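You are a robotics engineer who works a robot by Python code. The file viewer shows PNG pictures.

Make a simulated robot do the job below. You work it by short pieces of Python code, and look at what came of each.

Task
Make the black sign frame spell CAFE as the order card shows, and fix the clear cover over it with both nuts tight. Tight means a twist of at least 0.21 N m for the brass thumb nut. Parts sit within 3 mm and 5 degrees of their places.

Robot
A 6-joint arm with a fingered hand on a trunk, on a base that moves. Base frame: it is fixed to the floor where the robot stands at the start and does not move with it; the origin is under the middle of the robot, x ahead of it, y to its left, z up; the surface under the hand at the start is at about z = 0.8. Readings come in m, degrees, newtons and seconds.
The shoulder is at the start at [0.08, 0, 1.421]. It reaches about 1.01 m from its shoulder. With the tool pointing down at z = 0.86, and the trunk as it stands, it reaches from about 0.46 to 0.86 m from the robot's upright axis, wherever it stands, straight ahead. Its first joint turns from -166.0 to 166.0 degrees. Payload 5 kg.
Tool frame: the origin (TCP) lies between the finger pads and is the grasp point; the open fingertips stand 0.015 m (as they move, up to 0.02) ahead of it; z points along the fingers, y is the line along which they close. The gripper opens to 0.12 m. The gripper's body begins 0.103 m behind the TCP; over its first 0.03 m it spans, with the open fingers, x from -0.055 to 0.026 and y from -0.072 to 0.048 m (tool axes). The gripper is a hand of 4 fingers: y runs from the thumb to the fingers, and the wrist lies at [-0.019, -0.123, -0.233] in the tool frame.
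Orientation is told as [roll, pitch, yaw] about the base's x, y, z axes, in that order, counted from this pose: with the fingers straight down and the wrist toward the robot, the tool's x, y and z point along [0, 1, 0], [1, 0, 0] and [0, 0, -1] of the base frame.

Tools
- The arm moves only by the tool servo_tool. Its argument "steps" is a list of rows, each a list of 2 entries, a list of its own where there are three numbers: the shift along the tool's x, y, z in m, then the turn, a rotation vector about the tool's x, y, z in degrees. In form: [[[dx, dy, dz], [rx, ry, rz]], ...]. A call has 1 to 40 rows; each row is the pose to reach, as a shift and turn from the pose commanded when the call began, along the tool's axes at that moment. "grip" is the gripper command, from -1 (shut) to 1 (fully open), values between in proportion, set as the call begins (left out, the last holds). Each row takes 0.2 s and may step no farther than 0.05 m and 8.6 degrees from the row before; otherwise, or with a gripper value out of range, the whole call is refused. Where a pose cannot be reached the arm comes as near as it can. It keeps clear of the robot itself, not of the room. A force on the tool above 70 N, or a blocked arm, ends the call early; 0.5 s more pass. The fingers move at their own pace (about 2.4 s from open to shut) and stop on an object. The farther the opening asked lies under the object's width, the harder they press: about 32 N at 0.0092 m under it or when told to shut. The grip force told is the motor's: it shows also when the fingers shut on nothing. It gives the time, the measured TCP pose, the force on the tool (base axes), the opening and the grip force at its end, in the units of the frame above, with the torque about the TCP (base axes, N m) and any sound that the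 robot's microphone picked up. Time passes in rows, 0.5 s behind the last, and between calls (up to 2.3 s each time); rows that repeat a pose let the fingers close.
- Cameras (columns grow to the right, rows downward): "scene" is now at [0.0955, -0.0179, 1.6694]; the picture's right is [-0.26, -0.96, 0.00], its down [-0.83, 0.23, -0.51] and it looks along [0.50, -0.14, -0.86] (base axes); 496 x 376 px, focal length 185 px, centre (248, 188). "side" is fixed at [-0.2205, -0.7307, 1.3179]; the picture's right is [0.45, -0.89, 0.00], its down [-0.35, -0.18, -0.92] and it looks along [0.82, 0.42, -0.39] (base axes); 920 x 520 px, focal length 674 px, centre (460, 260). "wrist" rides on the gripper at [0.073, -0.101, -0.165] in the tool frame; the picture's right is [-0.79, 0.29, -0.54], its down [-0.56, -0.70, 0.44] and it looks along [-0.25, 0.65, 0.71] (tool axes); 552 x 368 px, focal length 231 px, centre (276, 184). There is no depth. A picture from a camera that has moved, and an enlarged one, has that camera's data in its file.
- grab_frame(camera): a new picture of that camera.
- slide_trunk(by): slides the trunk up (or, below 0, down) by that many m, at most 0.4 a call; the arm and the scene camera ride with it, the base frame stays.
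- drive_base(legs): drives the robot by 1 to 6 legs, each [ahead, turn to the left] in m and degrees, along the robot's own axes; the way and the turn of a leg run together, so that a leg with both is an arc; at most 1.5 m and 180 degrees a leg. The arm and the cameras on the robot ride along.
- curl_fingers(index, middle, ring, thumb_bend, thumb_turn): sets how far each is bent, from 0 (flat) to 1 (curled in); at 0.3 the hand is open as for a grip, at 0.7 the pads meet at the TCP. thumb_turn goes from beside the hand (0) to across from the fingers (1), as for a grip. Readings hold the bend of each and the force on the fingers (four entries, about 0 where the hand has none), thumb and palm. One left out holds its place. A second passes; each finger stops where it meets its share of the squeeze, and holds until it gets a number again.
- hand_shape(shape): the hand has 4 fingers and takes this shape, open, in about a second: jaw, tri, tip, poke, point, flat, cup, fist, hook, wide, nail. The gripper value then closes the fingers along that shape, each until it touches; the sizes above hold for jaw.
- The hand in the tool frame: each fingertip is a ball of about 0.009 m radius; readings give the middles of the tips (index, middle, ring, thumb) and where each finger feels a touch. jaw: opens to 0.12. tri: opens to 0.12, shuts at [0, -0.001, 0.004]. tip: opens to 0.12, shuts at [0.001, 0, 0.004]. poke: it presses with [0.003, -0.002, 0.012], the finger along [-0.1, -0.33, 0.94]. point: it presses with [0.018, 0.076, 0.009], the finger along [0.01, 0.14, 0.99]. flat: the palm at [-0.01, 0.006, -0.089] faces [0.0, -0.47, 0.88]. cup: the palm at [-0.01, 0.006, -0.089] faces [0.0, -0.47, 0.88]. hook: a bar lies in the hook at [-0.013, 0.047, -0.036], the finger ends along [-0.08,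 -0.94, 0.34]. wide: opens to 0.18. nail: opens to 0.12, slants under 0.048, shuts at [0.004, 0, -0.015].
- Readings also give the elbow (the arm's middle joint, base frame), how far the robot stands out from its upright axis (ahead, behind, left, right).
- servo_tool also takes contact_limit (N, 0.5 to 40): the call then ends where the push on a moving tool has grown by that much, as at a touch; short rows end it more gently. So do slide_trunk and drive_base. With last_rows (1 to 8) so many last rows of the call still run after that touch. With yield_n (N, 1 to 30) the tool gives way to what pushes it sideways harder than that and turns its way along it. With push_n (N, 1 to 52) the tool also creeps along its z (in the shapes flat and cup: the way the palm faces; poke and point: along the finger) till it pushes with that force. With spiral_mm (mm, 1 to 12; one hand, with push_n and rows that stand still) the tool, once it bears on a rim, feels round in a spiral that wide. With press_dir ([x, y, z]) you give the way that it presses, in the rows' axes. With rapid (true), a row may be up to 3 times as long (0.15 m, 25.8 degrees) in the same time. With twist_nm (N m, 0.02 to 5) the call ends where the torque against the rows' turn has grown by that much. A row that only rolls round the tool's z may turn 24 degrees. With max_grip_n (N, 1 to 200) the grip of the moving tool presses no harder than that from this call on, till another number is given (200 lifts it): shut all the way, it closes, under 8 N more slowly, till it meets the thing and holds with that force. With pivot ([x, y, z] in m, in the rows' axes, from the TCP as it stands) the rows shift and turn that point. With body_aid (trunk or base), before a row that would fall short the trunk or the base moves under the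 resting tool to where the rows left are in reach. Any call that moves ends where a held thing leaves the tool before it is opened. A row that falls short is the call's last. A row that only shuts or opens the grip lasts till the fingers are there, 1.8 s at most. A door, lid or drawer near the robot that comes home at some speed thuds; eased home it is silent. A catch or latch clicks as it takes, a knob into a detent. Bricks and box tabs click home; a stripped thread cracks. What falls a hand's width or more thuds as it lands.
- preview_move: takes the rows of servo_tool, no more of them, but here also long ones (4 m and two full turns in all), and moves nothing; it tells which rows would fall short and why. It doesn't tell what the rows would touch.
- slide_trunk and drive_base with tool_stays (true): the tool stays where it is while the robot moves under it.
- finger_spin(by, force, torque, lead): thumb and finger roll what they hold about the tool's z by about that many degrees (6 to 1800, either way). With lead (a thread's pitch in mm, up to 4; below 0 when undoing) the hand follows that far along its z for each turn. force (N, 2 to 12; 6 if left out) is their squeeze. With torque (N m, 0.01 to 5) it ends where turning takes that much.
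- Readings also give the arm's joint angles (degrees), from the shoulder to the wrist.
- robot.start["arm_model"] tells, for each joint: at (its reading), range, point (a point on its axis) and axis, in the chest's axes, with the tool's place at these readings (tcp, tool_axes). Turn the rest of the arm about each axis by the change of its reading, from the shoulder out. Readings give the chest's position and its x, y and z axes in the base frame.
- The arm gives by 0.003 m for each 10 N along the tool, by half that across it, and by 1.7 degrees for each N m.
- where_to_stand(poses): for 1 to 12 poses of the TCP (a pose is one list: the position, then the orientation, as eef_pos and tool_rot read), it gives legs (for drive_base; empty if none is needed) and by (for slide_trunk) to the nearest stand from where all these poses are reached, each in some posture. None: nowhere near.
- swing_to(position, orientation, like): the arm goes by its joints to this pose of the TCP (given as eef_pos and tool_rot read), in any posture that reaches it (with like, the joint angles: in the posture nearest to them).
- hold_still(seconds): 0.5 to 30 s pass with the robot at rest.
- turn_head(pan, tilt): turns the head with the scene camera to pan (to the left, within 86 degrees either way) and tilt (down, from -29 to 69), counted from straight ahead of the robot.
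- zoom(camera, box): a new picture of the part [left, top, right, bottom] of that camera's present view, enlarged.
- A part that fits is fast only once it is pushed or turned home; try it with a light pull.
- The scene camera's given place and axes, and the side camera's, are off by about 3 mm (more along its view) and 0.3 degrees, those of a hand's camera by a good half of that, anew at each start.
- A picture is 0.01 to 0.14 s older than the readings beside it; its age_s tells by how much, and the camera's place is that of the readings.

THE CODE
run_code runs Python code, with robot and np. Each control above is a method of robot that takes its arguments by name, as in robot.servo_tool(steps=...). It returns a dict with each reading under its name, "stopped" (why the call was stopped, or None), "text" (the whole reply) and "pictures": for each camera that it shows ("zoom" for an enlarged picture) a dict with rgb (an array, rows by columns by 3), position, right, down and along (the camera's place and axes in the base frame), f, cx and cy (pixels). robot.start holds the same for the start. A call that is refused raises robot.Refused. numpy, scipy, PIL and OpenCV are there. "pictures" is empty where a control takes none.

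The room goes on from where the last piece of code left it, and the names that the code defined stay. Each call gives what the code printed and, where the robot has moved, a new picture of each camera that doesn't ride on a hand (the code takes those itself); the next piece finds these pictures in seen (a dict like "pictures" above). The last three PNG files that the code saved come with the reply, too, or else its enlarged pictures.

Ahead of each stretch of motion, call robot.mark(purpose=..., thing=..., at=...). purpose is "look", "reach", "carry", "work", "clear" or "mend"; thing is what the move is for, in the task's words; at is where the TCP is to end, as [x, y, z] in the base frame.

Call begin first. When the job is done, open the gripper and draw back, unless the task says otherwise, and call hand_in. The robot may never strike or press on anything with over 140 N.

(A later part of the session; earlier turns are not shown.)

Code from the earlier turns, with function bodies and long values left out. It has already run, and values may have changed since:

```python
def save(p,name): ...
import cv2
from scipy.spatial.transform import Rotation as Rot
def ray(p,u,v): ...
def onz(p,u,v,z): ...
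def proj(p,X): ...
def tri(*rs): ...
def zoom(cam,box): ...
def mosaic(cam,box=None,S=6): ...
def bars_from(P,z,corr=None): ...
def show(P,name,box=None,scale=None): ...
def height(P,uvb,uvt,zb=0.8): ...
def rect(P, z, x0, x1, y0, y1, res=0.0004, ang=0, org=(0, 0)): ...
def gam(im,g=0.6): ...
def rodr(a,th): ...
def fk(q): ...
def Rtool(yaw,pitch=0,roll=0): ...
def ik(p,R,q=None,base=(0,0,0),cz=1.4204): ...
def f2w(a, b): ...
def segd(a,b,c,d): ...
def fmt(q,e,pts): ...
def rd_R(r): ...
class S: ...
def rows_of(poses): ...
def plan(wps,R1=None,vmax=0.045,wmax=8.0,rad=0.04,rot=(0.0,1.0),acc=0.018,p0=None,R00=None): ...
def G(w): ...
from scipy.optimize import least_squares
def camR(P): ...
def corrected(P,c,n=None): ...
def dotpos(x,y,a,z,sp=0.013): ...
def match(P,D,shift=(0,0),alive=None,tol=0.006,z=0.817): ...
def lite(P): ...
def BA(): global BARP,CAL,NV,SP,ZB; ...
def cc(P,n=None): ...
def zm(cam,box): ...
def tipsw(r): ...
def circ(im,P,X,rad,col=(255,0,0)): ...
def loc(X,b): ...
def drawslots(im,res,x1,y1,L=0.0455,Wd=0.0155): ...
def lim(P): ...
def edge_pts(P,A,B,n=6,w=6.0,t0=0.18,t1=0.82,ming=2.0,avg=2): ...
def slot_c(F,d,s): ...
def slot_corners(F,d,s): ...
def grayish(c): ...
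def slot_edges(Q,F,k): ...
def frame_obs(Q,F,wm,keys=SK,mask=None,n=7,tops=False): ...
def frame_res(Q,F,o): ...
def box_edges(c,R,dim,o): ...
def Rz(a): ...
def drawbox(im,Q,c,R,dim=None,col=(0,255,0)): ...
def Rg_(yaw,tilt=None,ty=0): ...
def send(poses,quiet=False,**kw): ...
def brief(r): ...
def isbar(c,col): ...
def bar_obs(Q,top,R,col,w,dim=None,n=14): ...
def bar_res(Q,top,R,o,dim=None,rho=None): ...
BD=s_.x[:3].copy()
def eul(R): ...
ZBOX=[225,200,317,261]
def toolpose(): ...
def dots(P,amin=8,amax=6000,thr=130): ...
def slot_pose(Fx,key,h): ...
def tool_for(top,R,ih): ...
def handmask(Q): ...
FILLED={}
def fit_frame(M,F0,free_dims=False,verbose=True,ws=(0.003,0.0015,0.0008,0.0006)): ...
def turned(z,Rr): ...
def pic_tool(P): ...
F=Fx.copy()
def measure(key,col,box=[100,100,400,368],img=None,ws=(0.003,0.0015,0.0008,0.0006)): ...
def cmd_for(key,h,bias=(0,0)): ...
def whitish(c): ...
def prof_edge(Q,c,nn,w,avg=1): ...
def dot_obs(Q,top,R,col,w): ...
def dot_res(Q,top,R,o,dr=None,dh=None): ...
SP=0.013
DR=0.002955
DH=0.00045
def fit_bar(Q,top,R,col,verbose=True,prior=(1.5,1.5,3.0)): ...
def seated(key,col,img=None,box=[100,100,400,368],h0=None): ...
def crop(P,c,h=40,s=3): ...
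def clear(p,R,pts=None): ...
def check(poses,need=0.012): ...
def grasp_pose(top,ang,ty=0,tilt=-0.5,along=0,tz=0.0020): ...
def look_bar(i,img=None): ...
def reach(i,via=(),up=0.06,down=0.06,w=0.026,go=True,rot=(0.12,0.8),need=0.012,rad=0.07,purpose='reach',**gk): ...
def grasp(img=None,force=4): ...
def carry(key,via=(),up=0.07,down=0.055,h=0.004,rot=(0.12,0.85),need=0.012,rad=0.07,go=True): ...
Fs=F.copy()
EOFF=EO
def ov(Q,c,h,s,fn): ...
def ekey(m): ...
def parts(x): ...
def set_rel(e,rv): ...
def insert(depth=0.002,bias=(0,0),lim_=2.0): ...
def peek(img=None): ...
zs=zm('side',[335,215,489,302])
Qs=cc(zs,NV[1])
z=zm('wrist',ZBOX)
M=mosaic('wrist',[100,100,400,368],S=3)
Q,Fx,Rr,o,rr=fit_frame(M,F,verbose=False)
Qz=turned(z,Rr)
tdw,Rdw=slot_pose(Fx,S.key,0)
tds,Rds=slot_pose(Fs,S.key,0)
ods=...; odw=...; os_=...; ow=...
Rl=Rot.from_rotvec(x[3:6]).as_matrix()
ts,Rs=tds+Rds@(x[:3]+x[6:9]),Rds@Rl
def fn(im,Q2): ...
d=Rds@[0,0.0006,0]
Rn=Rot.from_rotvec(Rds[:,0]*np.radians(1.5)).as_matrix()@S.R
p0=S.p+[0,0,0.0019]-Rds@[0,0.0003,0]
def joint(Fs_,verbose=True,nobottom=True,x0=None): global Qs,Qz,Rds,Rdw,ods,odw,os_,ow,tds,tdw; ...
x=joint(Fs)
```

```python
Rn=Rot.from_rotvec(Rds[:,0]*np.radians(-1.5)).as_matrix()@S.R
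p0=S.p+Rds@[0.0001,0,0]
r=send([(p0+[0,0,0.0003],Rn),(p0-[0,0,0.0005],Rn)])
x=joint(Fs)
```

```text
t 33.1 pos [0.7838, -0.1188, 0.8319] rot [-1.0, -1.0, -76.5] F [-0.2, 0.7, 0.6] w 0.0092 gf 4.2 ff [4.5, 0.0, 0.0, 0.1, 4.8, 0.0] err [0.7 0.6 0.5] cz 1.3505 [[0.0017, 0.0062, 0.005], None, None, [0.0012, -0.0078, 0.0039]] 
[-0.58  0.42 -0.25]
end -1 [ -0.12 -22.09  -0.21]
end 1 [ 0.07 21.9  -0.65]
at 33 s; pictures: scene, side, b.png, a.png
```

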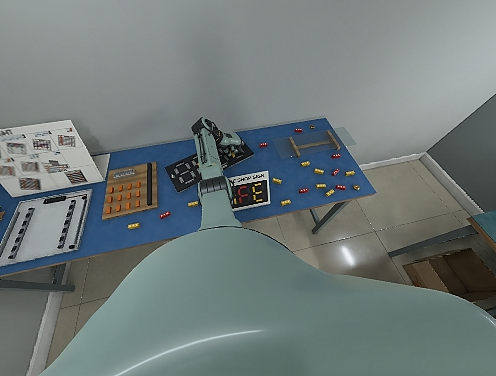

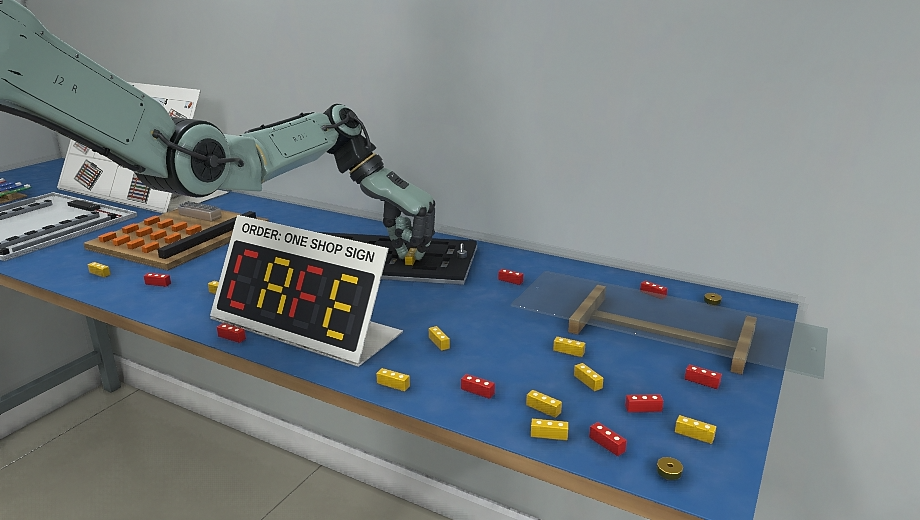

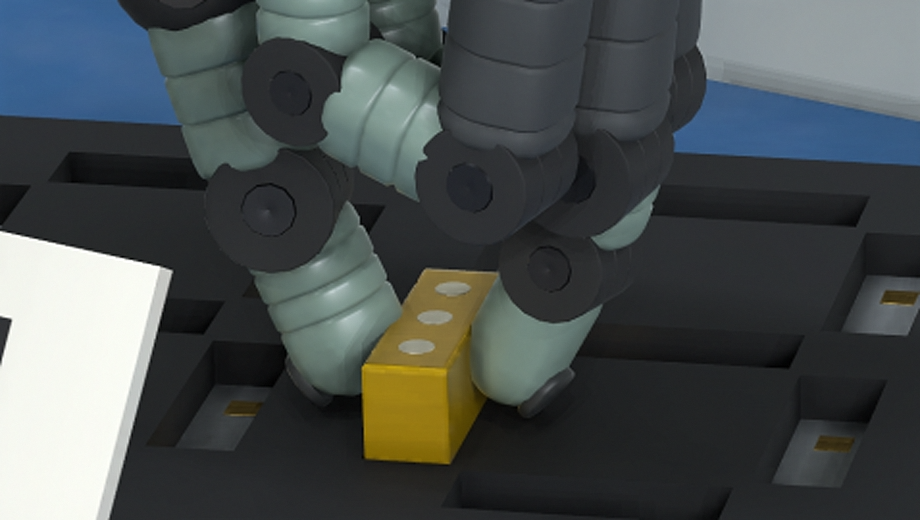

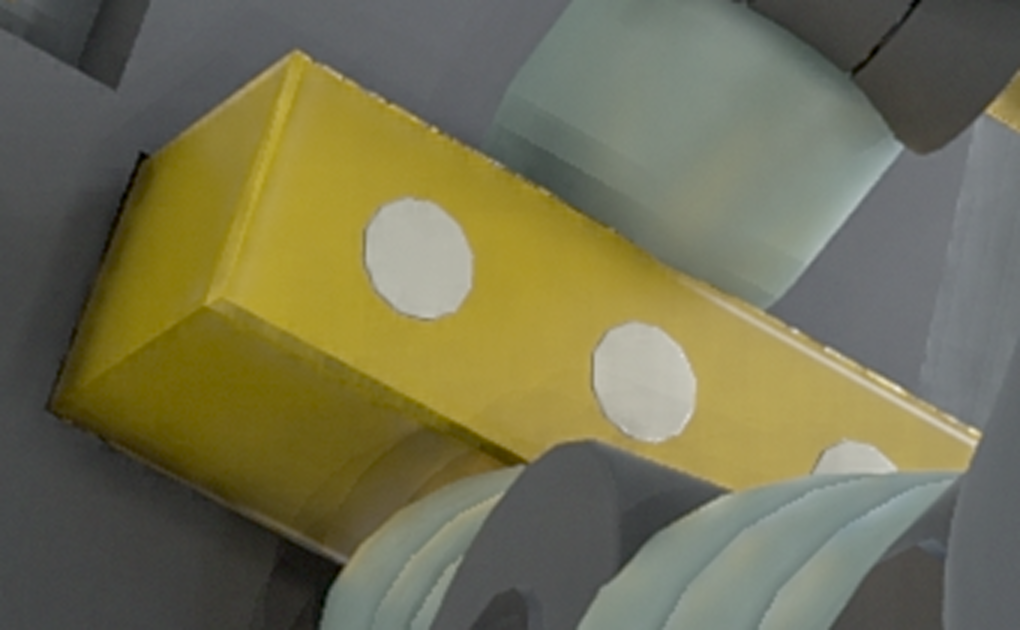

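```python
def release(w=0.024,img='a.png'):
    robot.mark(purpose='clear',thing={'Y':'yellow','R':'red'}[S.col]+' bar',at=list(map(float,S.p)))
    r=send([(S.p,S.R)],grip=G(w))
    return seat_check(img)
def seat_check(img='a.png'):
    M=mosaic('wrist',[100,100,400,368],S=3);z=zm('wrist',ZBOX)
    Q,Fx,Rr,o,rr=fit_frame(M,F,verbose=False);Qz=turned(z,Rr)
    td,Rd=slot_pose(Fx,S.key,-F[9])
    D=[d for d in dots(Qz,amin=60,amax=9000,thr=100) if d[2]==S.col];U=proj(Qz,np.array([td+Rd@[0,k*SP,DH] for k in (-1,0,1)]));out=[]
    for d in D:
        e=np.linalg.norm(U-d[:2],axis=1)
        if e.min()<45: out.append(Rd.T@(onz(Qz,d[0],d[1],td[2]+DH)-td)-[0,(e.argmin()-1)*SP,DH])
    ok=len(out)>=2 and max(np.linalg.norm(o_) for o_ in out)<0.0011
    print('SEATED' if ok else 'NOT SURE',S.key,[np.round(o_[:2]*1e3,2) for o_ in out])
    if img:
        im=gam(z['rgb'],0.75).copy();drawbox(im,Qz,td-Rd[:,2]*BD[2]/2,Rd);show(im,img,scale=1.5)
    if ok: FILLED[S.key]=S.col
    return ok
release()
```

```text
t 34.7 pos [0.7837, -0.1187, 0.832] rot [-1.0, -1.0, -76.5] F [-0.08, 0.25, 0.24] w 0.0233 gf 0.0 ff [0.0, 0.1, 0.0, 0.1, 0.0, 0.0] err [0.6 0.7 0.6] cz 1.3506  
NOT SURE ('E', 'e') [array([ 0.62, -0.69]), array([ 0.78, -0.85]), array([ 0.87, -0.93])]
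at 35 s; pictures: scene, side, a.png
```

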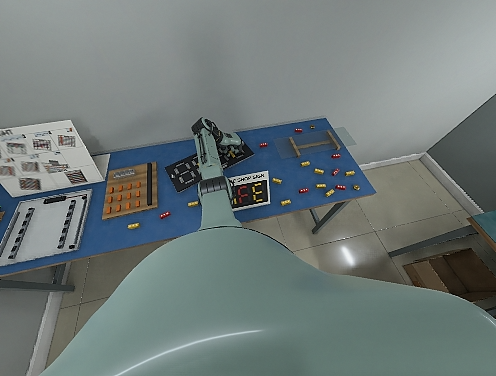

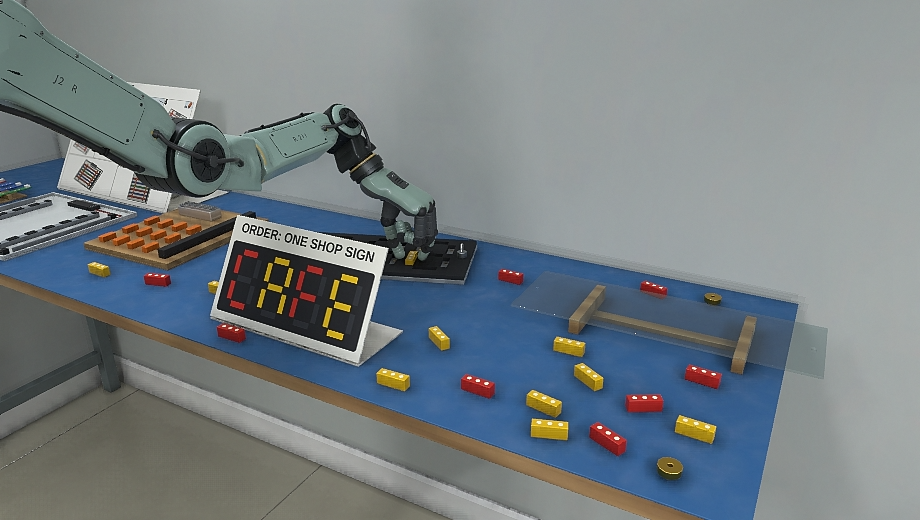

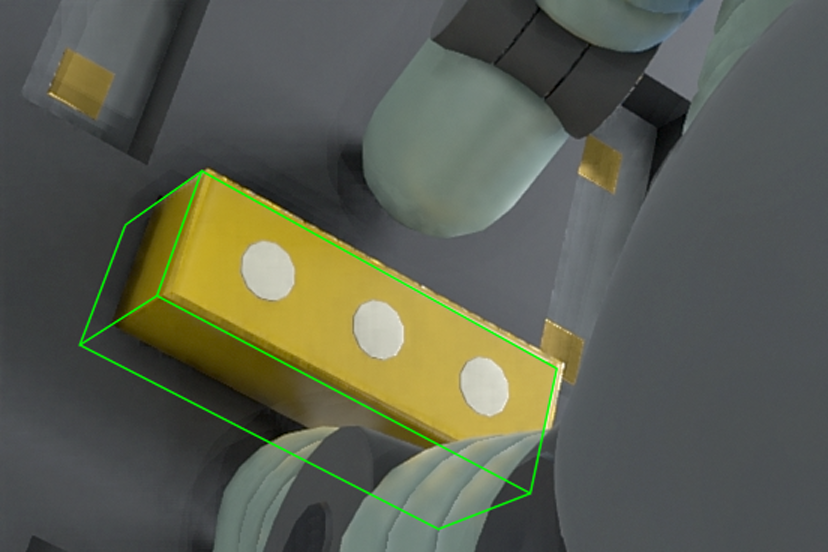

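```python
x=joint(Fs,x0=np.r_[0.0002,-0.0003,-0.007,np.zeros(6)])
# first bar, from this wrist view and the scene
M=mosaic('wrist',[150,230,330,368],S=5);Q,Fx,Rr,o,rr=fit_frame(mosaic('wrist',[100,100,400,368],S=3),F,verbose=False);Qm=turned(M,Rr)
print(proj(cc(robot.grab_frame(camera='wrist')['pictures']['wrist']|{'cam':'wrist'}),slot_pose(Fx,('A','g'),-F[9])[0]))
show(robot.grab_frame(camera='wrist')['pictures']['wrist'],'a.png',scale=2)
```

```text
[0.23 0.64 0.52]
end -1 [  0.02 -22.06  -6.48]
end 1 [-0.38 21.94 -6.31]
[ 84.8742 596.5896]
at 35 s; pictures: b.png, a.png
```

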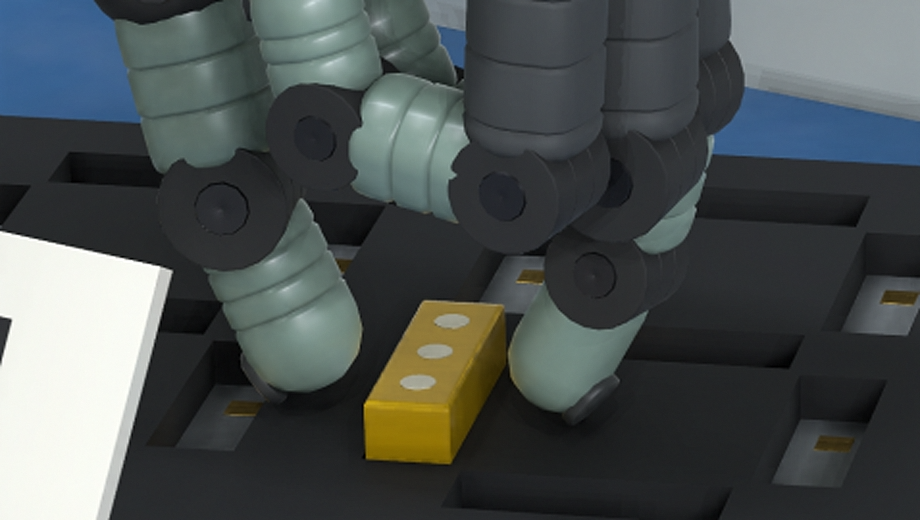

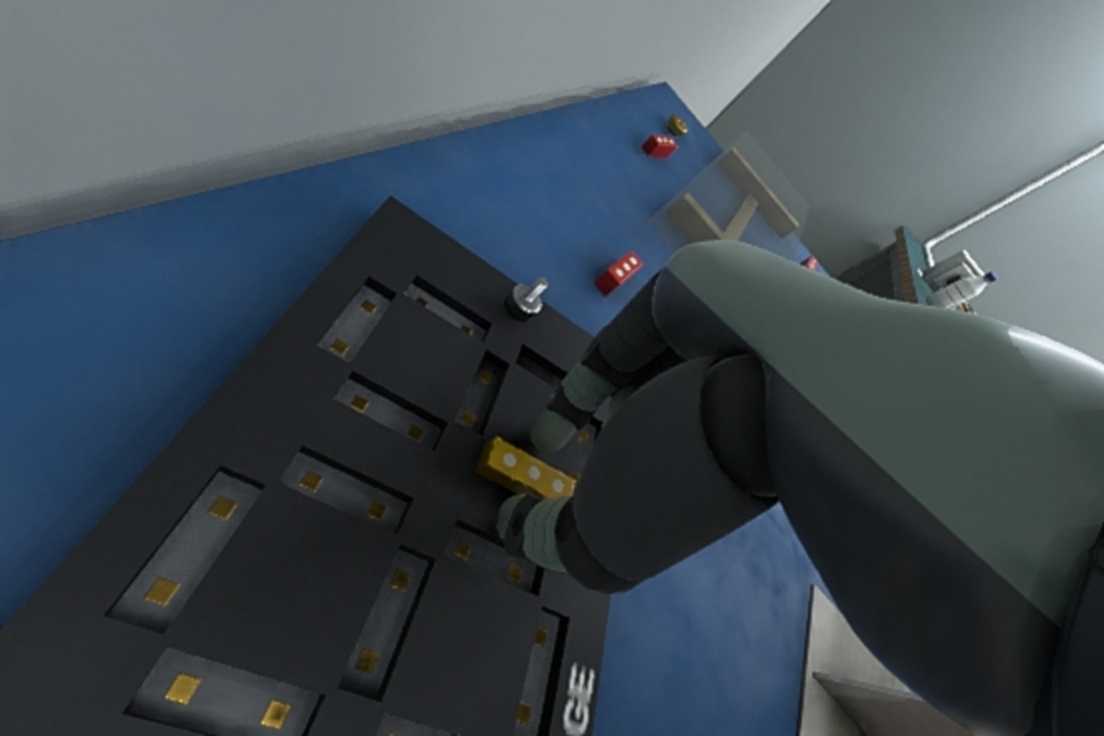

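```python
zs=zm('side',[423,225,500,269]);Qs=cc(zs,NV[1])
zw=zm('wrist',[230,120,322,181]);Q,Fx,Rr,o,rr=fit_frame(mosaic('wrist',[100,100,400,368],S=3),F,verbose=False);Qw=turned(zw,Rr)
def ring(im,Q,c,rad,col=(0,255,0)):
    a=np.linspace(0,2*np.pi,48);X=c+rad*np.stack([np.cos(a),np.sin(a),0*a],1)
    cv2.polylines(im,[np.round((proj(Q,X)-0.5)*16).astype(np.int32)],True,col,1,cv2.LINE_AA,4)
def post_c(Fx,sgn,b=0.209):
    return np.array([Fx[0]-np.sin(Fx[2])*b*sgn,Fx[1]+np.cos(Fx[2])*b*sgn,Fx[3]])
def mk(Fx):
    def fn(im,Q2):
        c=post_c(Fx,-1);ring(im,Q2,c,0.009);ring(im,Q2,c+[0,0,0.0100],0.009);ring(im,Q2,c+[0,0,0.026],0.003,(255,0,0))
    return fn
show(np.hstack([ov(Qs,proj(Qs,post_c(Fs,-1)+[0,0,0.012]),130,2,mk(Fs)),ov(Qw,proj(Qw,post_c(Fx,-1)+[0,0,0.012]),130,2,mk(Fx))]),'a.png')
zp=zm('wrist',[60,320,152,368]);show(gam(zp['rgb']),'b.png',scale=2)
```

```text
at 35 s; pictures: a.png, b.png
```

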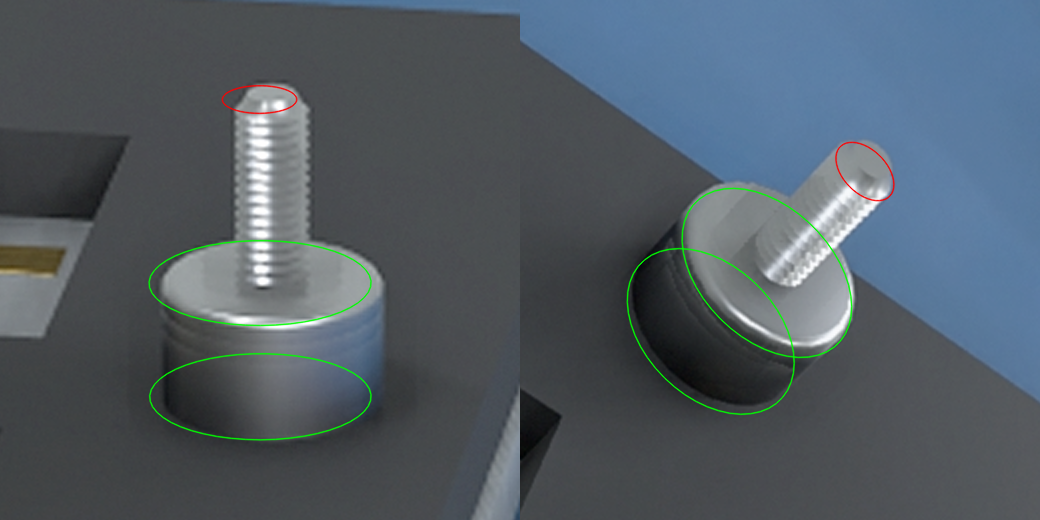

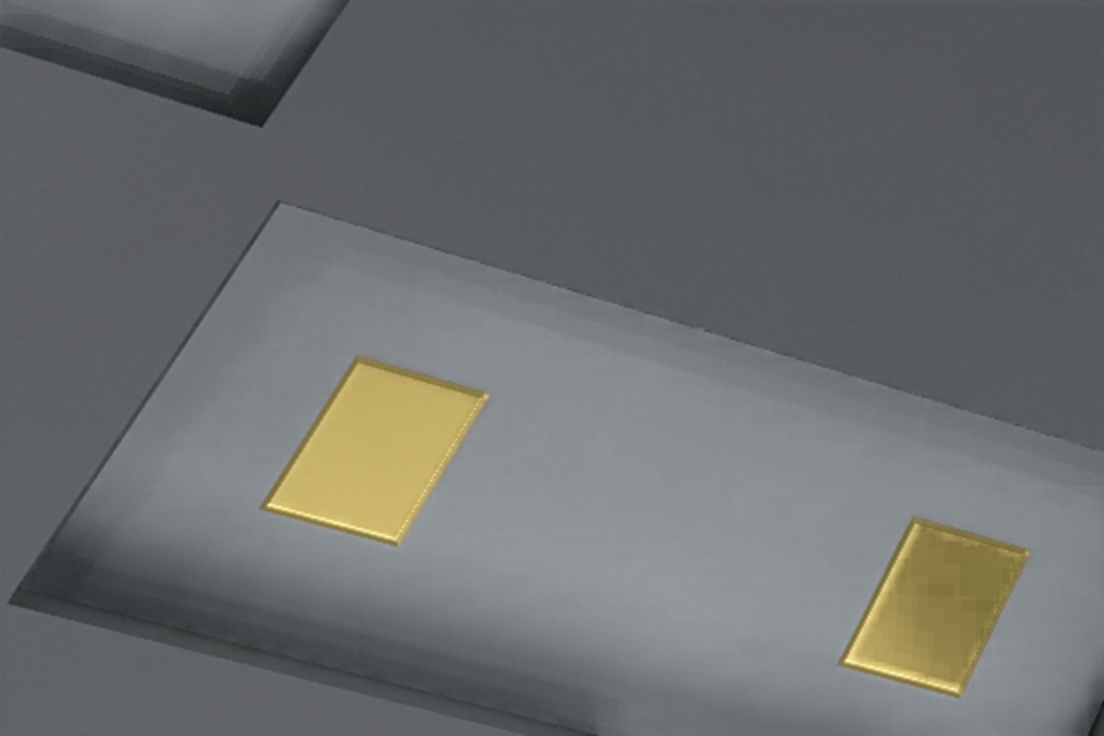

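```python
SEAT=0.0064;FILLED[('E','e')]='Y'
def post_c(Fx,sgn,b=0.210): return np.array([Fx[0]-np.sin(Fx[2])*b*sgn,Fx[1]+np.cos(Fx[2])*b*sgn,Fx[3]])
def fit_bar(Q,top,R,col,verbose=True,prior=(1.5,1.5,3.0)):
    lim(Q);D=[d for d in dots(Q,amin=60,amax=9000,thr=100) if d[2]==col] or [d for d in dots(Q,amin=60,amax=9000,thr=140) if d[2]==col]
    def dp(top,R): return np.array([top+R@[0,k*SP,DH] for k in (-1,0,1)])
    U=proj(Q,dp(top,R));ob=[];dist=np.linalg.norm(top-Q['position']);px=Q['f']/dist/1000
    for d in D:
        e=np.linalg.norm(U-d[:2],axis=1)
        if e.min()<5.5*px: ob.append((e.argmin(),d[0],d[1]))
    ob=np.array(ob).reshape(-1,3);Ri=R.copy();ti=top.copy()
    def pose(x): return ti+x[:3],Ri@Rot.from_rotvec(x[3:6]).as_matrix()
    x=np.zeros(8);o=od=None
    for it,w in enumerate((0,1.6*px,1.2*px,0.7*px,max(0.4*px,2.5),max(0.4*px,2.5))):
        if it:
            o=bar_obs(Q,*pose(x),col,w,n=20);od=dot_obs(Q,*pose(x),col,w)
            off=np.array([EOFF.get(ekey(m),0) for m in o])*px
        def rs(x):
            t,Rr=pose(x)
            a=[(proj(Q,dp(t,Rr)[ob[:,0].astype(int)])-ob[:,1:]).ravel()] if not it else [dot_res(Q,t,Rr,od,DR,DH)+x[6],bar_res(Q,t,Rr,o)-off+x[7]]
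            return np.concatenate(a+[x[:3]/0.004*0.3,x[3:6]/np.radians(prior)*(0.4 if it else 3),x[6:]*[1,3]])
        s_=least_squares(rs,x,x_scale=[1e-3]*3+[0.02]*3+[1,1],loss='cauchy' if it>2 else 'soft_l1',f_scale=0.5 if it>2 else 3);x=s_.x
    q=dict(nd=len(od),ne=len(o),med=round(float(np.median(abs(s_.fun))),2),inl=round(float(np.mean(abs(s_.fun)<0.6)),2))
    if verbose: print('bar fit',q,np.round(x[6:],2))
    S.bq=q;assert q['nd']>30 and q['ne']>35 and q['inl']>0.75,'poor bar fit'
    return (*pose(x),o)
def seat_check(img='a.png'):
    M=mosaic('wrist',[100,100,400,368],S=3);z=zm('wrist',ZBOX)
    Q,Fx,Rr,o,rr=fit_frame(M,F,verbose=False);Qz=turned(z,Rr)
    td,Rd=slot_pose(Fx,S.key,-SEAT)
    tp,tR=pic_tool(z);piv=np.array(S.r['eef_pos']);tp=piv+Rr@(tp-piv);S.offF=tp-(Fx[[0,1,3]]-F[[0,1,3]])-S.p;S.off=S.offF-S.reg
    U=proj(Qz,np.array([td+Rd@[0,k*SP,DH] for k in (-1,0,1)]));out={}
    for thr in (100,140):
      for d in dots(Qz,amin=60,amax=9000,thr=thr):
        e=np.linalg.norm(U-d[:2],axis=1)
        if e.min()<45 and d[2]==S.col: out[e.argmin()]=Rd.T@(onz(Qz,d[0],d[1],td[2]+DH)-td)-[0,(e.argmin()-1)*SP,DH]
    ok=len(out)>=2 and max(np.linalg.norm(o_) for o_ in out.values())<0.0009
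    print('SEATED' if ok else 'NOT SURE',S.key,[np.round(o_[:2]*1e3,2) for o_ in out.values()],'true-cmd',np.round(S.offF*1e3,2))
    if img:
        im=gam(z['rgb'],0.75).copy();drawbox(im,Qz,td-Rd[:,2]*BD[2]/2,Rd);show(im,img,scale=1.5)
    if ok: FILLED[S.key]=S.col
    return ok
S.reg=np.array([0.0010,0.0007,0])
seat_check(None)
def grasp_pose(top,ang,ty=0,tilt=-0.5,along=0,tz=0.0028):
    Rg=Rg_(np.degrees(ang)-2.3,tilt,ty)
    pinch=top+Rz(ang)@[0,along,-0.002]
    return pinch-Rg@np.array([0.0005,0.0,tz+0.002]),Rg
reach(7,via=[[0.68,-0.32,0.90]])
look_bar(7);grasp('a.png')
```

```text
SEATED ('E', 'e') [array([-0.15, -0.13]), array([ 0.01, -0.18]), array([ 0.1 , -0.16])] true-cmd [ 0.61  0.75 -0.  ]
rows 17 ik 0.0000 forearm-card 0.136 hand-card 0.086 body j6min -90 j4min 49 dq 11
t 38.5 pos [0.4702, -0.5004, 0.8184] rot [-0.1, -0.6, -13.7] F [-0.4, 0.3, -0.2] w 0.0282 gf 0.0 ff [0.0, 0.0, 0.0, 0.0, 0.1, 0.0] err [ 0.5  0.3 -0.6] cz 1.3506  
bar fit {'nd': 108, 'ne': 101, 'med': 0.12, 'inl': 0.99} [-0.22 -0.02]
to grasp pose mm [0.07 0.14 0.67] dyaw 0.1 true-cmd [-0.46 -0.08 -0.68]
t 40.5 pos [0.4706, -0.5009, 0.8192] rot [-0.1, -0.7, -13.8] F [0.28, -0.05, 0.2] w 0.0127 gf 4.1 ff [2.7, 0.0, 0.0, 0.0, 2.6, 0.0] err [ 0.9 -0.3 -0.4] cz 1.3506 [[0.0016, 0.0085, 0.0037], None, None, [0.0005, -0.005, 0.0044]] 
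bar fit {'nd': 77, 'ne': 74, 'med': 0.15, 'inl': 0.94} [-0.16 -0.07]
in hand [0.08 1.2  2.98] [0.29 4.24 4.45] world [ 0.4719 -0.5004  0.8158] [ 0.07  3.63 -9.33] bar yaw -11.4
at 41 s; pictures: scene, side, a.png
```

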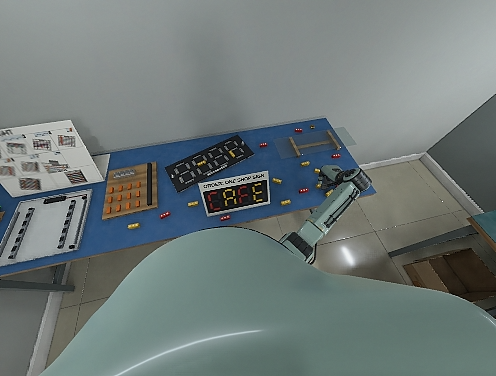

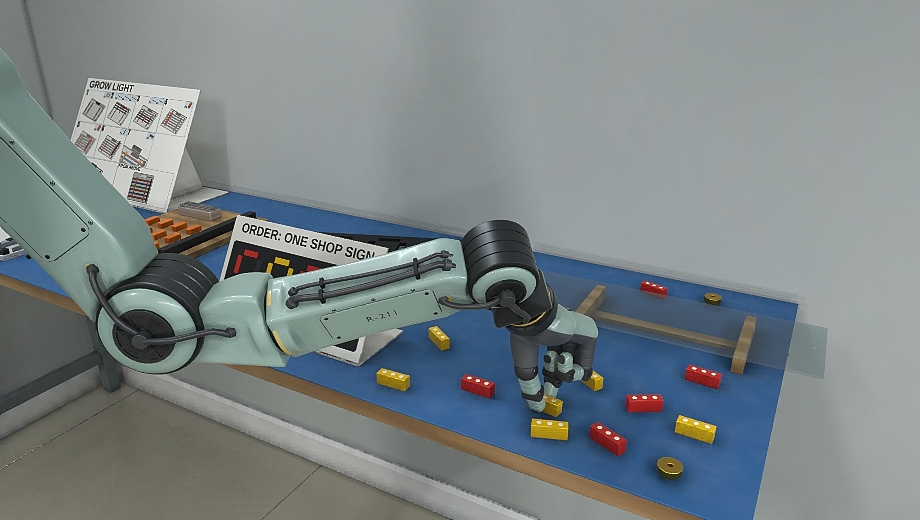

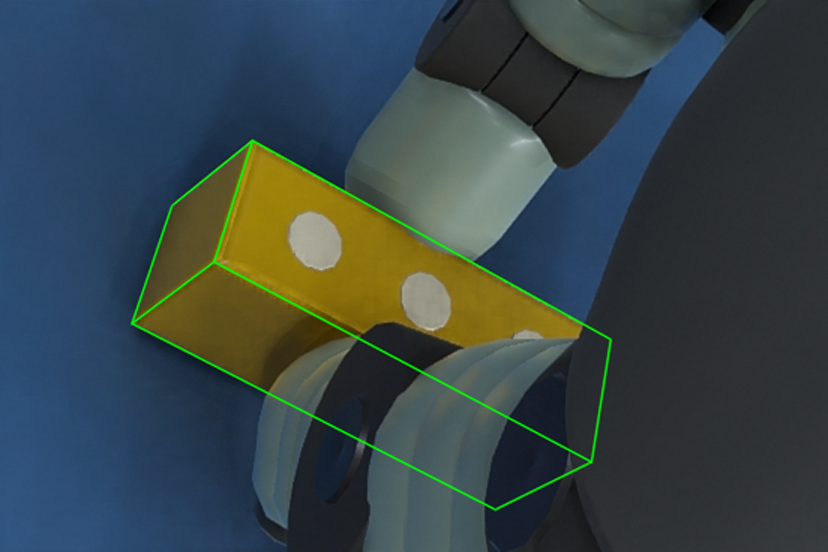

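```python
NAILS=np.array([[x,y,0.0175] for x in (-0.004,0.006) for y in (-0.018,0.015)])
def insert(bias=(0,0),lim_=2.5,keep=1.2,maxd=0.0025):
    """small tilt errors are left; heading and place are corrected on the way in"""
    m=S.m;td,Rd=slot_pose(m['Fx'],S.key,0)
    rv=Rot.from_matrix(Rd.T@m['Rb']).as_rotvec(degrees=True)
    left=np.r_[np.clip(rv[0],-0.6*keep,0.6*keep),np.clip(rv[1],-keep,keep),np.clip(rv[2],-0.15,0.15)]
    Rb=Rd@Rot.from_rotvec(left,degrees=True).as_matrix()
    def at(h):
        top=td-[0,0,BD[2]]+Rd@[bias[0],bias[1],h]+Rb[:,2]*BD[2];pt,Rt=tool_for(top,Rb,S.ih)
        return (m['p']+pt-m['tp'],Rt@m['tR'].T@m['R']),(pt+NAILS@Rt.T)[:,2].min()-m['Fx'][3]
    hend=max(-at(0)[1]+0.0003,-maxd);h0=m['e'][2]
    hs=[min(h0,0.0034),0.0022,0.0008]+([hend] if hend<0.0005 else [])
    print('end height',round(hend*1e3,2))
    return send([at(h)[0] for h in hs],contact_limit=lim_)
carry(('E','d'),via=[[0.66,-0.33,0.90]],h=0.0045)
measure(S.key,'Y',img='a.png')
x=joint(Fs,nobottom=False,x0=np.r_[S.m['e'],np.zeros(6)])
```

```text
rows 16 ik 0.0000 forearm-card 0.100 hand-card 0.079 cam j6min -87 j4min 70 dq 4
t 44.2 pos [0.7627, -0.1584, 0.8383] rot [-0.1, -4.1, 13.4] F [0.3, 0.4, -0.1] w 0.0125 gf 3.9 ff [2.8, 0.0, 0.0, 0.1, 2.7, 0.0] err [0.2 0.  0.8] cz 1.3506 [[0.0005, 0.009, 0.0039], None, None, [0.0012, -0.0045, 0.0035]] 
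frame fit {'n': 225, 'med': 0.04, 'inl': 0.99} d mm [-0.55 -0.36 -0.57] deg [-0.01 -0.   -0.09]
bar fit {'nd': 67, 'ne': 70, 'med': 0.1, 'inl': 0.99} [-0.22  0.04]
in hand [-0.15  1.19  3.1 ] [0.23 3.96 3.07] | bar vs slot mm [ 0.97 -0.59  4.53] [-0.23 -0.1  -1.39] | true-cmd [1.59 0.8  0.15]
[-0.22 -0.37 -1.39]
end -1 [  0.57 -22.58   4.53]
end 1 [ 1.64 21.41  4.36]
at 44 s; pictures: scene, side, b.png, a.png
```

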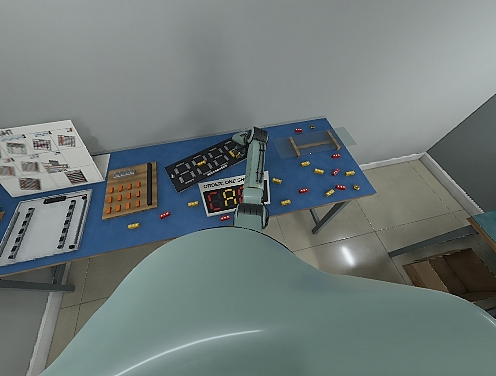

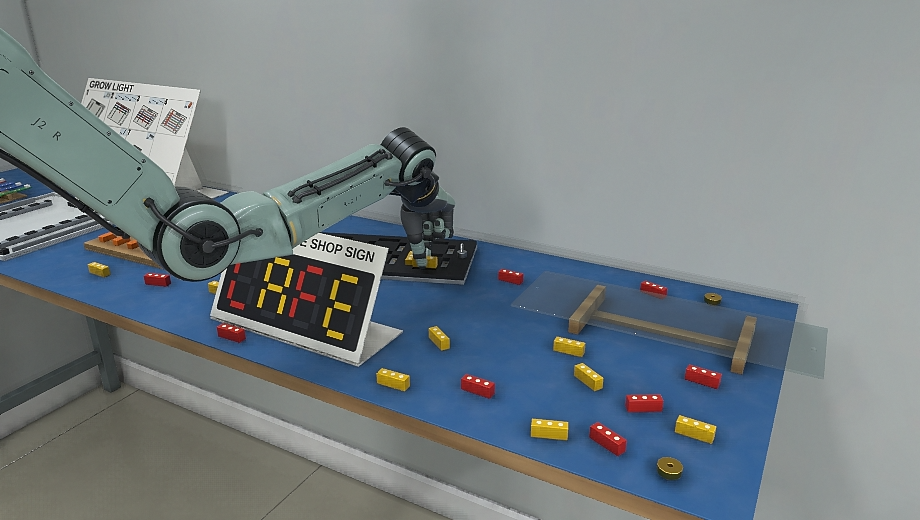

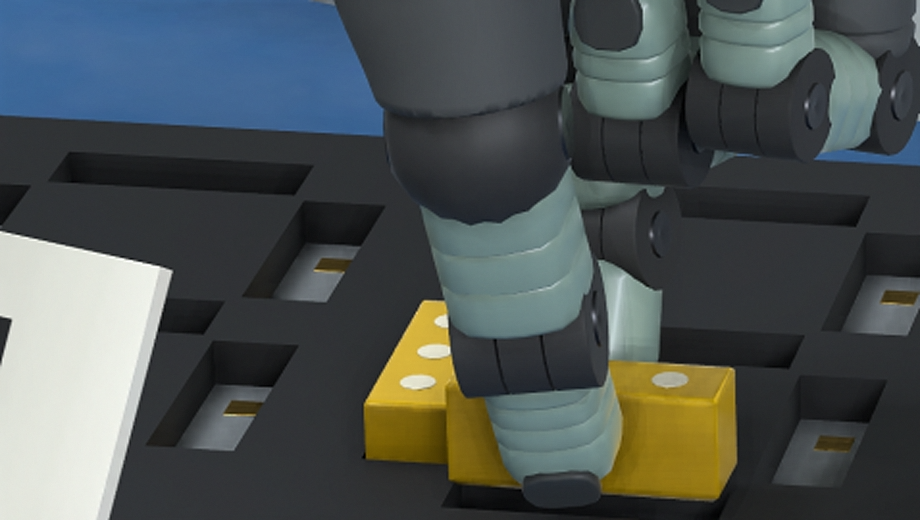

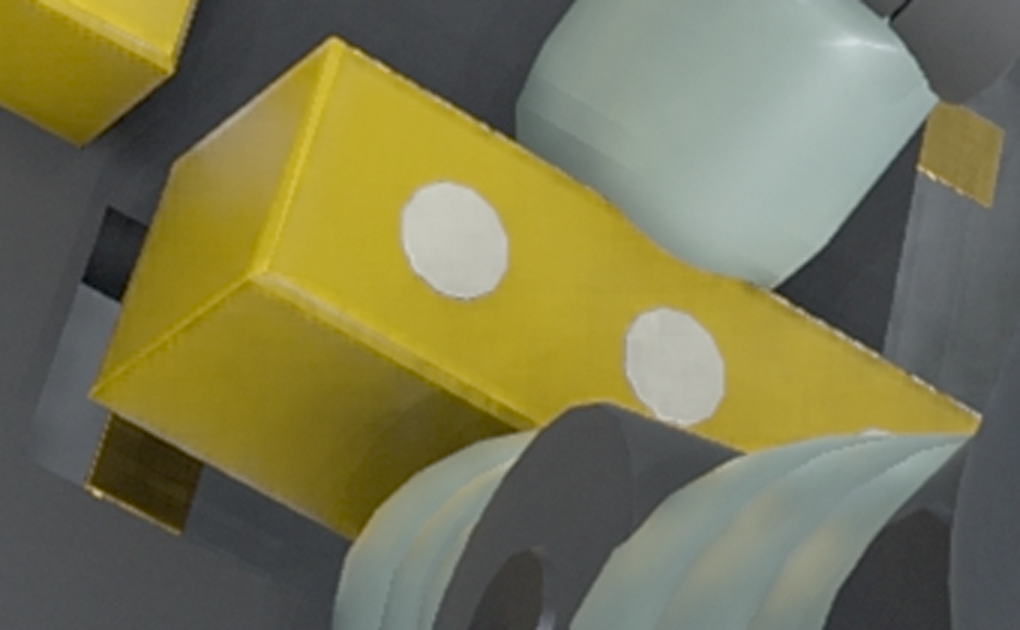

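```python
r=insert()
e,sl=peek('a.png')
x=joint(Fs,x0=np.r_[e,np.zeros(6)])
```

```text
end height -0.39
t 45.4 pos [0.7617, -0.1594, 0.8324] rot [-0.2, -4.3, 14.4] F [0.1, 0.7, 0.3] w 0.0125 gf 3.9 ff [3.1, 0.0, 0.1, 0.0, 2.7, 0.0] err [ 0.3 -1.2 -0.1] cz 1.3505 [[0.0012, 0.0093, 0.0037], None, None, [0.0009, -0.0054, 0.0041]] 
if not slipped: bar vs slot mm [-0.83 -0.11 -0.75] [-0.22 -0.12 -0.38] dot slip px [array([-0.4,  0.4])] true-cmd [ 0.8   0.44 -0.21]
[-0.27 -1.08  0.05]
end -1 [ -0.5  -22.14  -0.68]
end 1 [-0.54 21.86 -0.89]
at 45 s; pictures: scene, side, b.png, a.png
```

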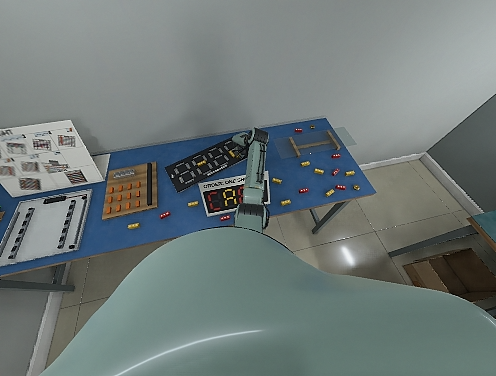

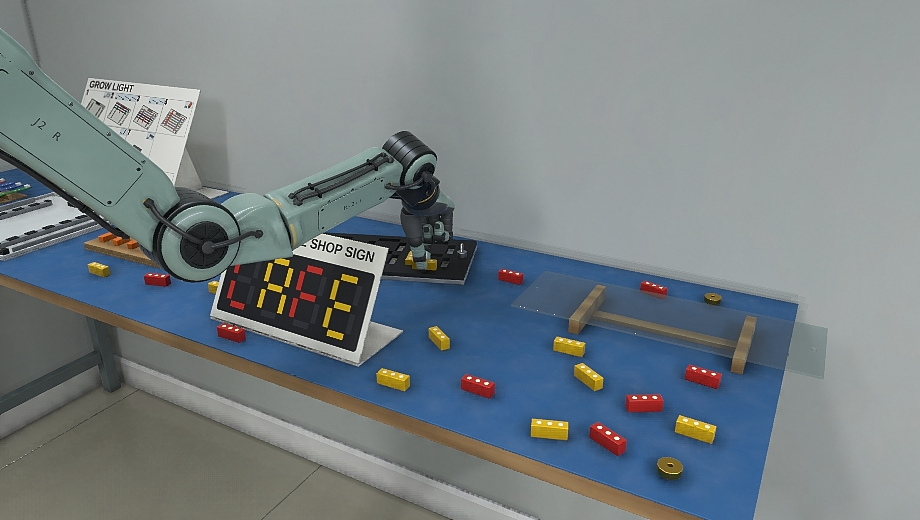

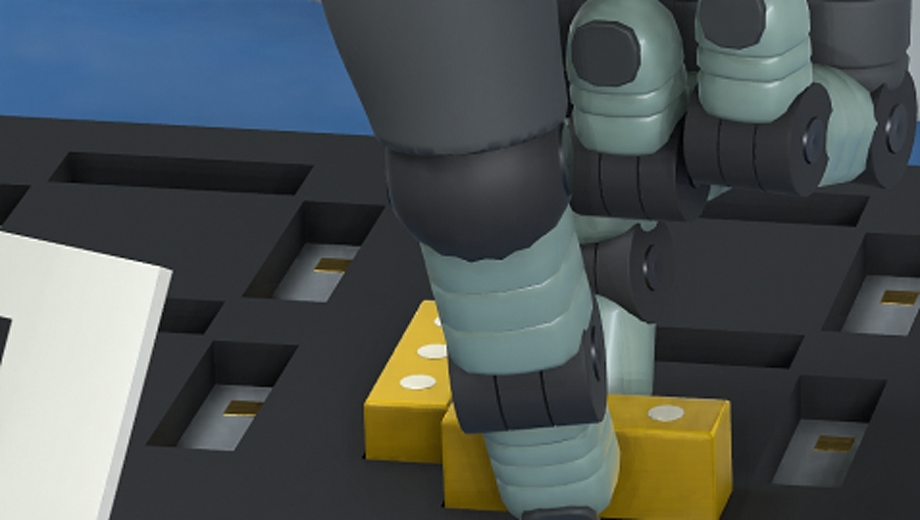

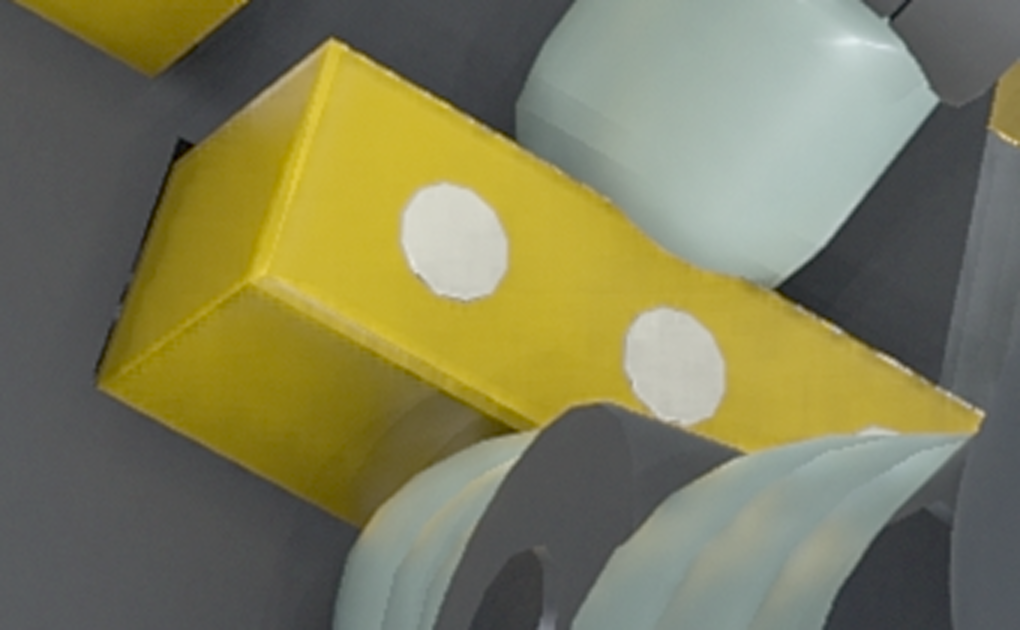

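```python
assert release(img='b.png')
reach(6,via=[[0.66,-0.33,0.90]])
look_bar(6);grasp('a.png')
```

```text
t 46.9 pos [0.7615, -0.1594, 0.8325] rot [-0.2, -4.3, 14.4] F [0.0, 0.09, -0.04] w 0.0249 gf 0.0 ff [0.0, 0.0, 0.0, 0.0, 0.0, 0.0] err [ 0.1 -1.2 -0. ] cz 1.3506  
SEATED ('E', 'd') [array([-0.17,  0.52]), array([-0.15,  0.52]), array([-0.13,  0.52])] true-cmd [ 0.65  0.37 -0.12]
rows 17 ik 0.0000 forearm-card 0.109 hand-card 0.084 cam j6min -97 j4min 59 dq 4
t 50.7 pos [0.4227, -0.5252, 0.8211] rot [0.0, -0.5, 14.9] F [-0.1, -1.1, 0.6] w 0.0257 gf 0.2 ff [0.0, 0.1, 0.1, 0.0, 0.1, 0.1] err [-0.3 -0.3  2. ] cz 1.3506  
bar fit {'nd': 108, 'ne': 115, 'med': 0.13, 'inl': 0.99} [-0.12  0.12]
to grasp pose mm [ 0.6  -0.47 -1.23] dyaw 0.07 true-cmd [-0.96  0.15  1.12]
t 52.0 pos [0.4233, -0.525, 0.8192] rot [-0.1, -0.5, 14.9] F [0.04, -0.03, 0.38] w 0.0128 gf 4.1 ff [3.6, 0.0, 0.1, 0.0, 3.7, 0.1] err [-0.3  0.4  1.4] cz 1.3505 [[0.0009, 0.0062, 0.0047], None, None, [0.0013, -0.008, 0.0032]] 
bar fit {'nd': 86, 'ne': 82, 'med': 0.13, 'inl': 0.99} [-0.16  0.01]
in hand [ 0.86 -1.47  2.21] [0.3  1.8  4.42] world [ 0.4215 -0.5262  0.8148] [ 0.05  1.41 19.45] bar yaw 17.3
at 52 s; pictures: scene, side, b.png, a.png
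```

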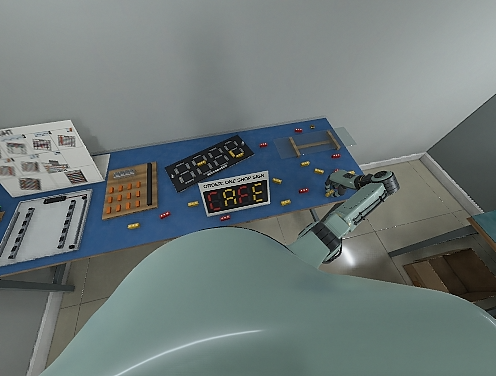

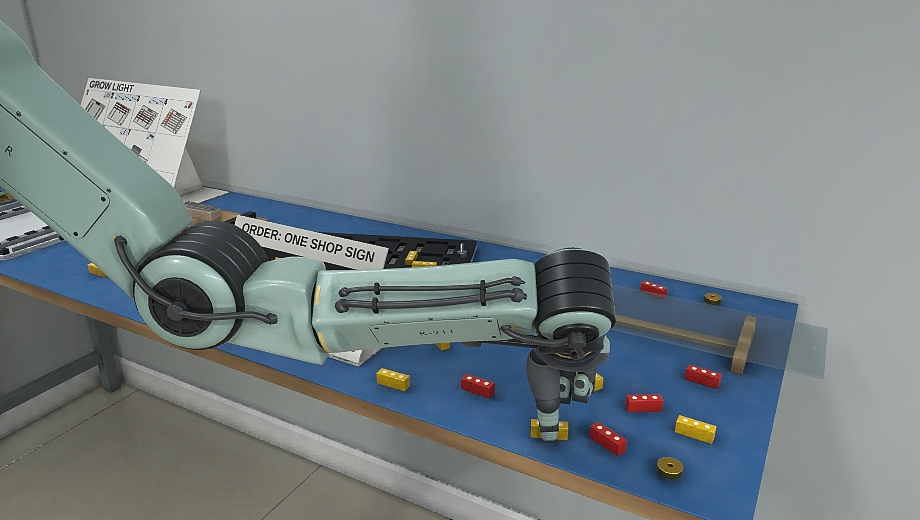

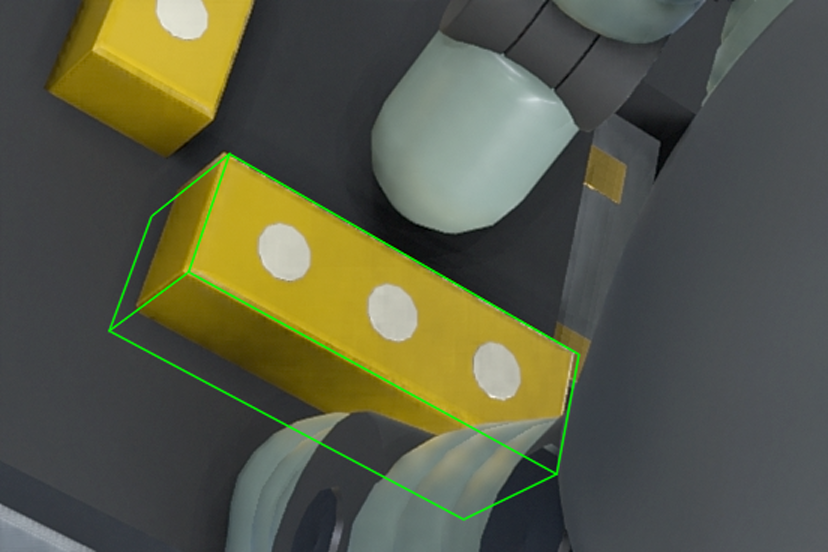

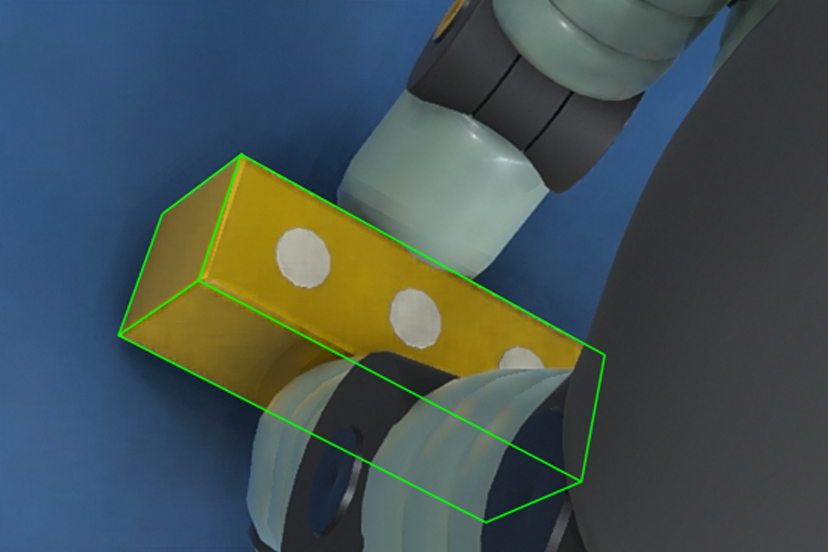

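```python
S.hov=np.array([0.0013,0.0009,0.0002])
def place(key,via=(),w=0.024,img='b.png',**kw):
    S.offF=S.hov.copy()
    carry(key,via=via,h=0.0045,**kw)
    e=measure(S.key,S.col)
    assert abs(e[:2]).max()<0.003 and 0.002<e[2]<0.008
    m=S.m;tc=m['tp']-(m['Fx'][[0,1,3]]-F[[0,1,3]])-S.p;S.hov=0.5*S.hov+0.5*tc
    r=insert()
    e,sl=peek('a.png')
    assert e[2]<0.0008 and abs(e[:2]).max()<0.0013 and all(np.linalg.norm(s_)<5 for s_ in sl),'check the insertion'
    assert release(w,img=img)
place(('E','g'),via=[[0.66,-0.33,0.90]])
```

```text
rows 18 ik 0.0000 forearm-card 0.124 hand-card 0.099 body j6min -98 j4min 49 dq 5
t 56.0 pos [0.8259, -0.1381, 0.837] rot [0.1, -1.7, 13.5] F [0.7, 0.4, -0.7] w 0.0112 gf 4.0 ff [4.1, 0.0, 0.1, 0.0, 4.1, 0.0] err [0.3 0.9 0.4] cz 1.3506 [[0.0022, 0.0055, 0.0051], None, None, [0.0, -0.0073, 0.0033]] 
frame fit {'n': 212, 'med': 0.05, 'inl': 1.0} d mm [-0.95 -0.44  0.41] deg [ 0.01 -0.01  0.01]
bar fit {'nd': 79, 'ne': 74, 'med': 0.13, 'inl': 0.99} [-0.22  0.01]
in hand [ 0.72 -1.09  2.55] [0.32 1.19 4.01] | bar vs slot mm [ 0.63 -0.47  3.79] [ 0.16 -0.45 -0.38] | true-cmd [ 1.56  0.62 -0.19]
end height -0.71
t 57.2 pos [0.8261, -0.1377, 0.8332] rot [0.1, -1.7, 13.5] F [0.0, 0.0, -0.5] w 0.0112 gf 4.2 ff [4.1, 0.0, 0.1, 0.0, 4.1, 0.0] err [1.2 1.1 1.1] cz 1.3506 [[0.0026, 0.0059, 0.0055], None, None, [0.0016, -0.0071, 0.0029]] 
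if not slipped: bar vs slot mm [-0.35  0.13 -0.34] [ 0.16 -0.44 -0.37] dot slip px [array([-0.4, -0.1])] true-cmd [1.18 0.62 0.18]
t 58.7 pos [0.8261, -0.1377, 0.8332] rot [0.1, -1.7, 13.5] F [0.21, 0.09, 0.07] w 0.0254 gf 0.0 ff [0.1, 0.0, 0.1, 0.0, 0.0, 0.0] err [1.2 1.1 1.1] cz 1.3506  
SEATED ('E', 'g') [array([-0.03, -0.13]), array([-0.16, -0.13]), array([-0.28, -0.15])] true-cmd [1.13 0.59 0.13]
at 59 s; pictures: scene, side, a.png, b.png
```

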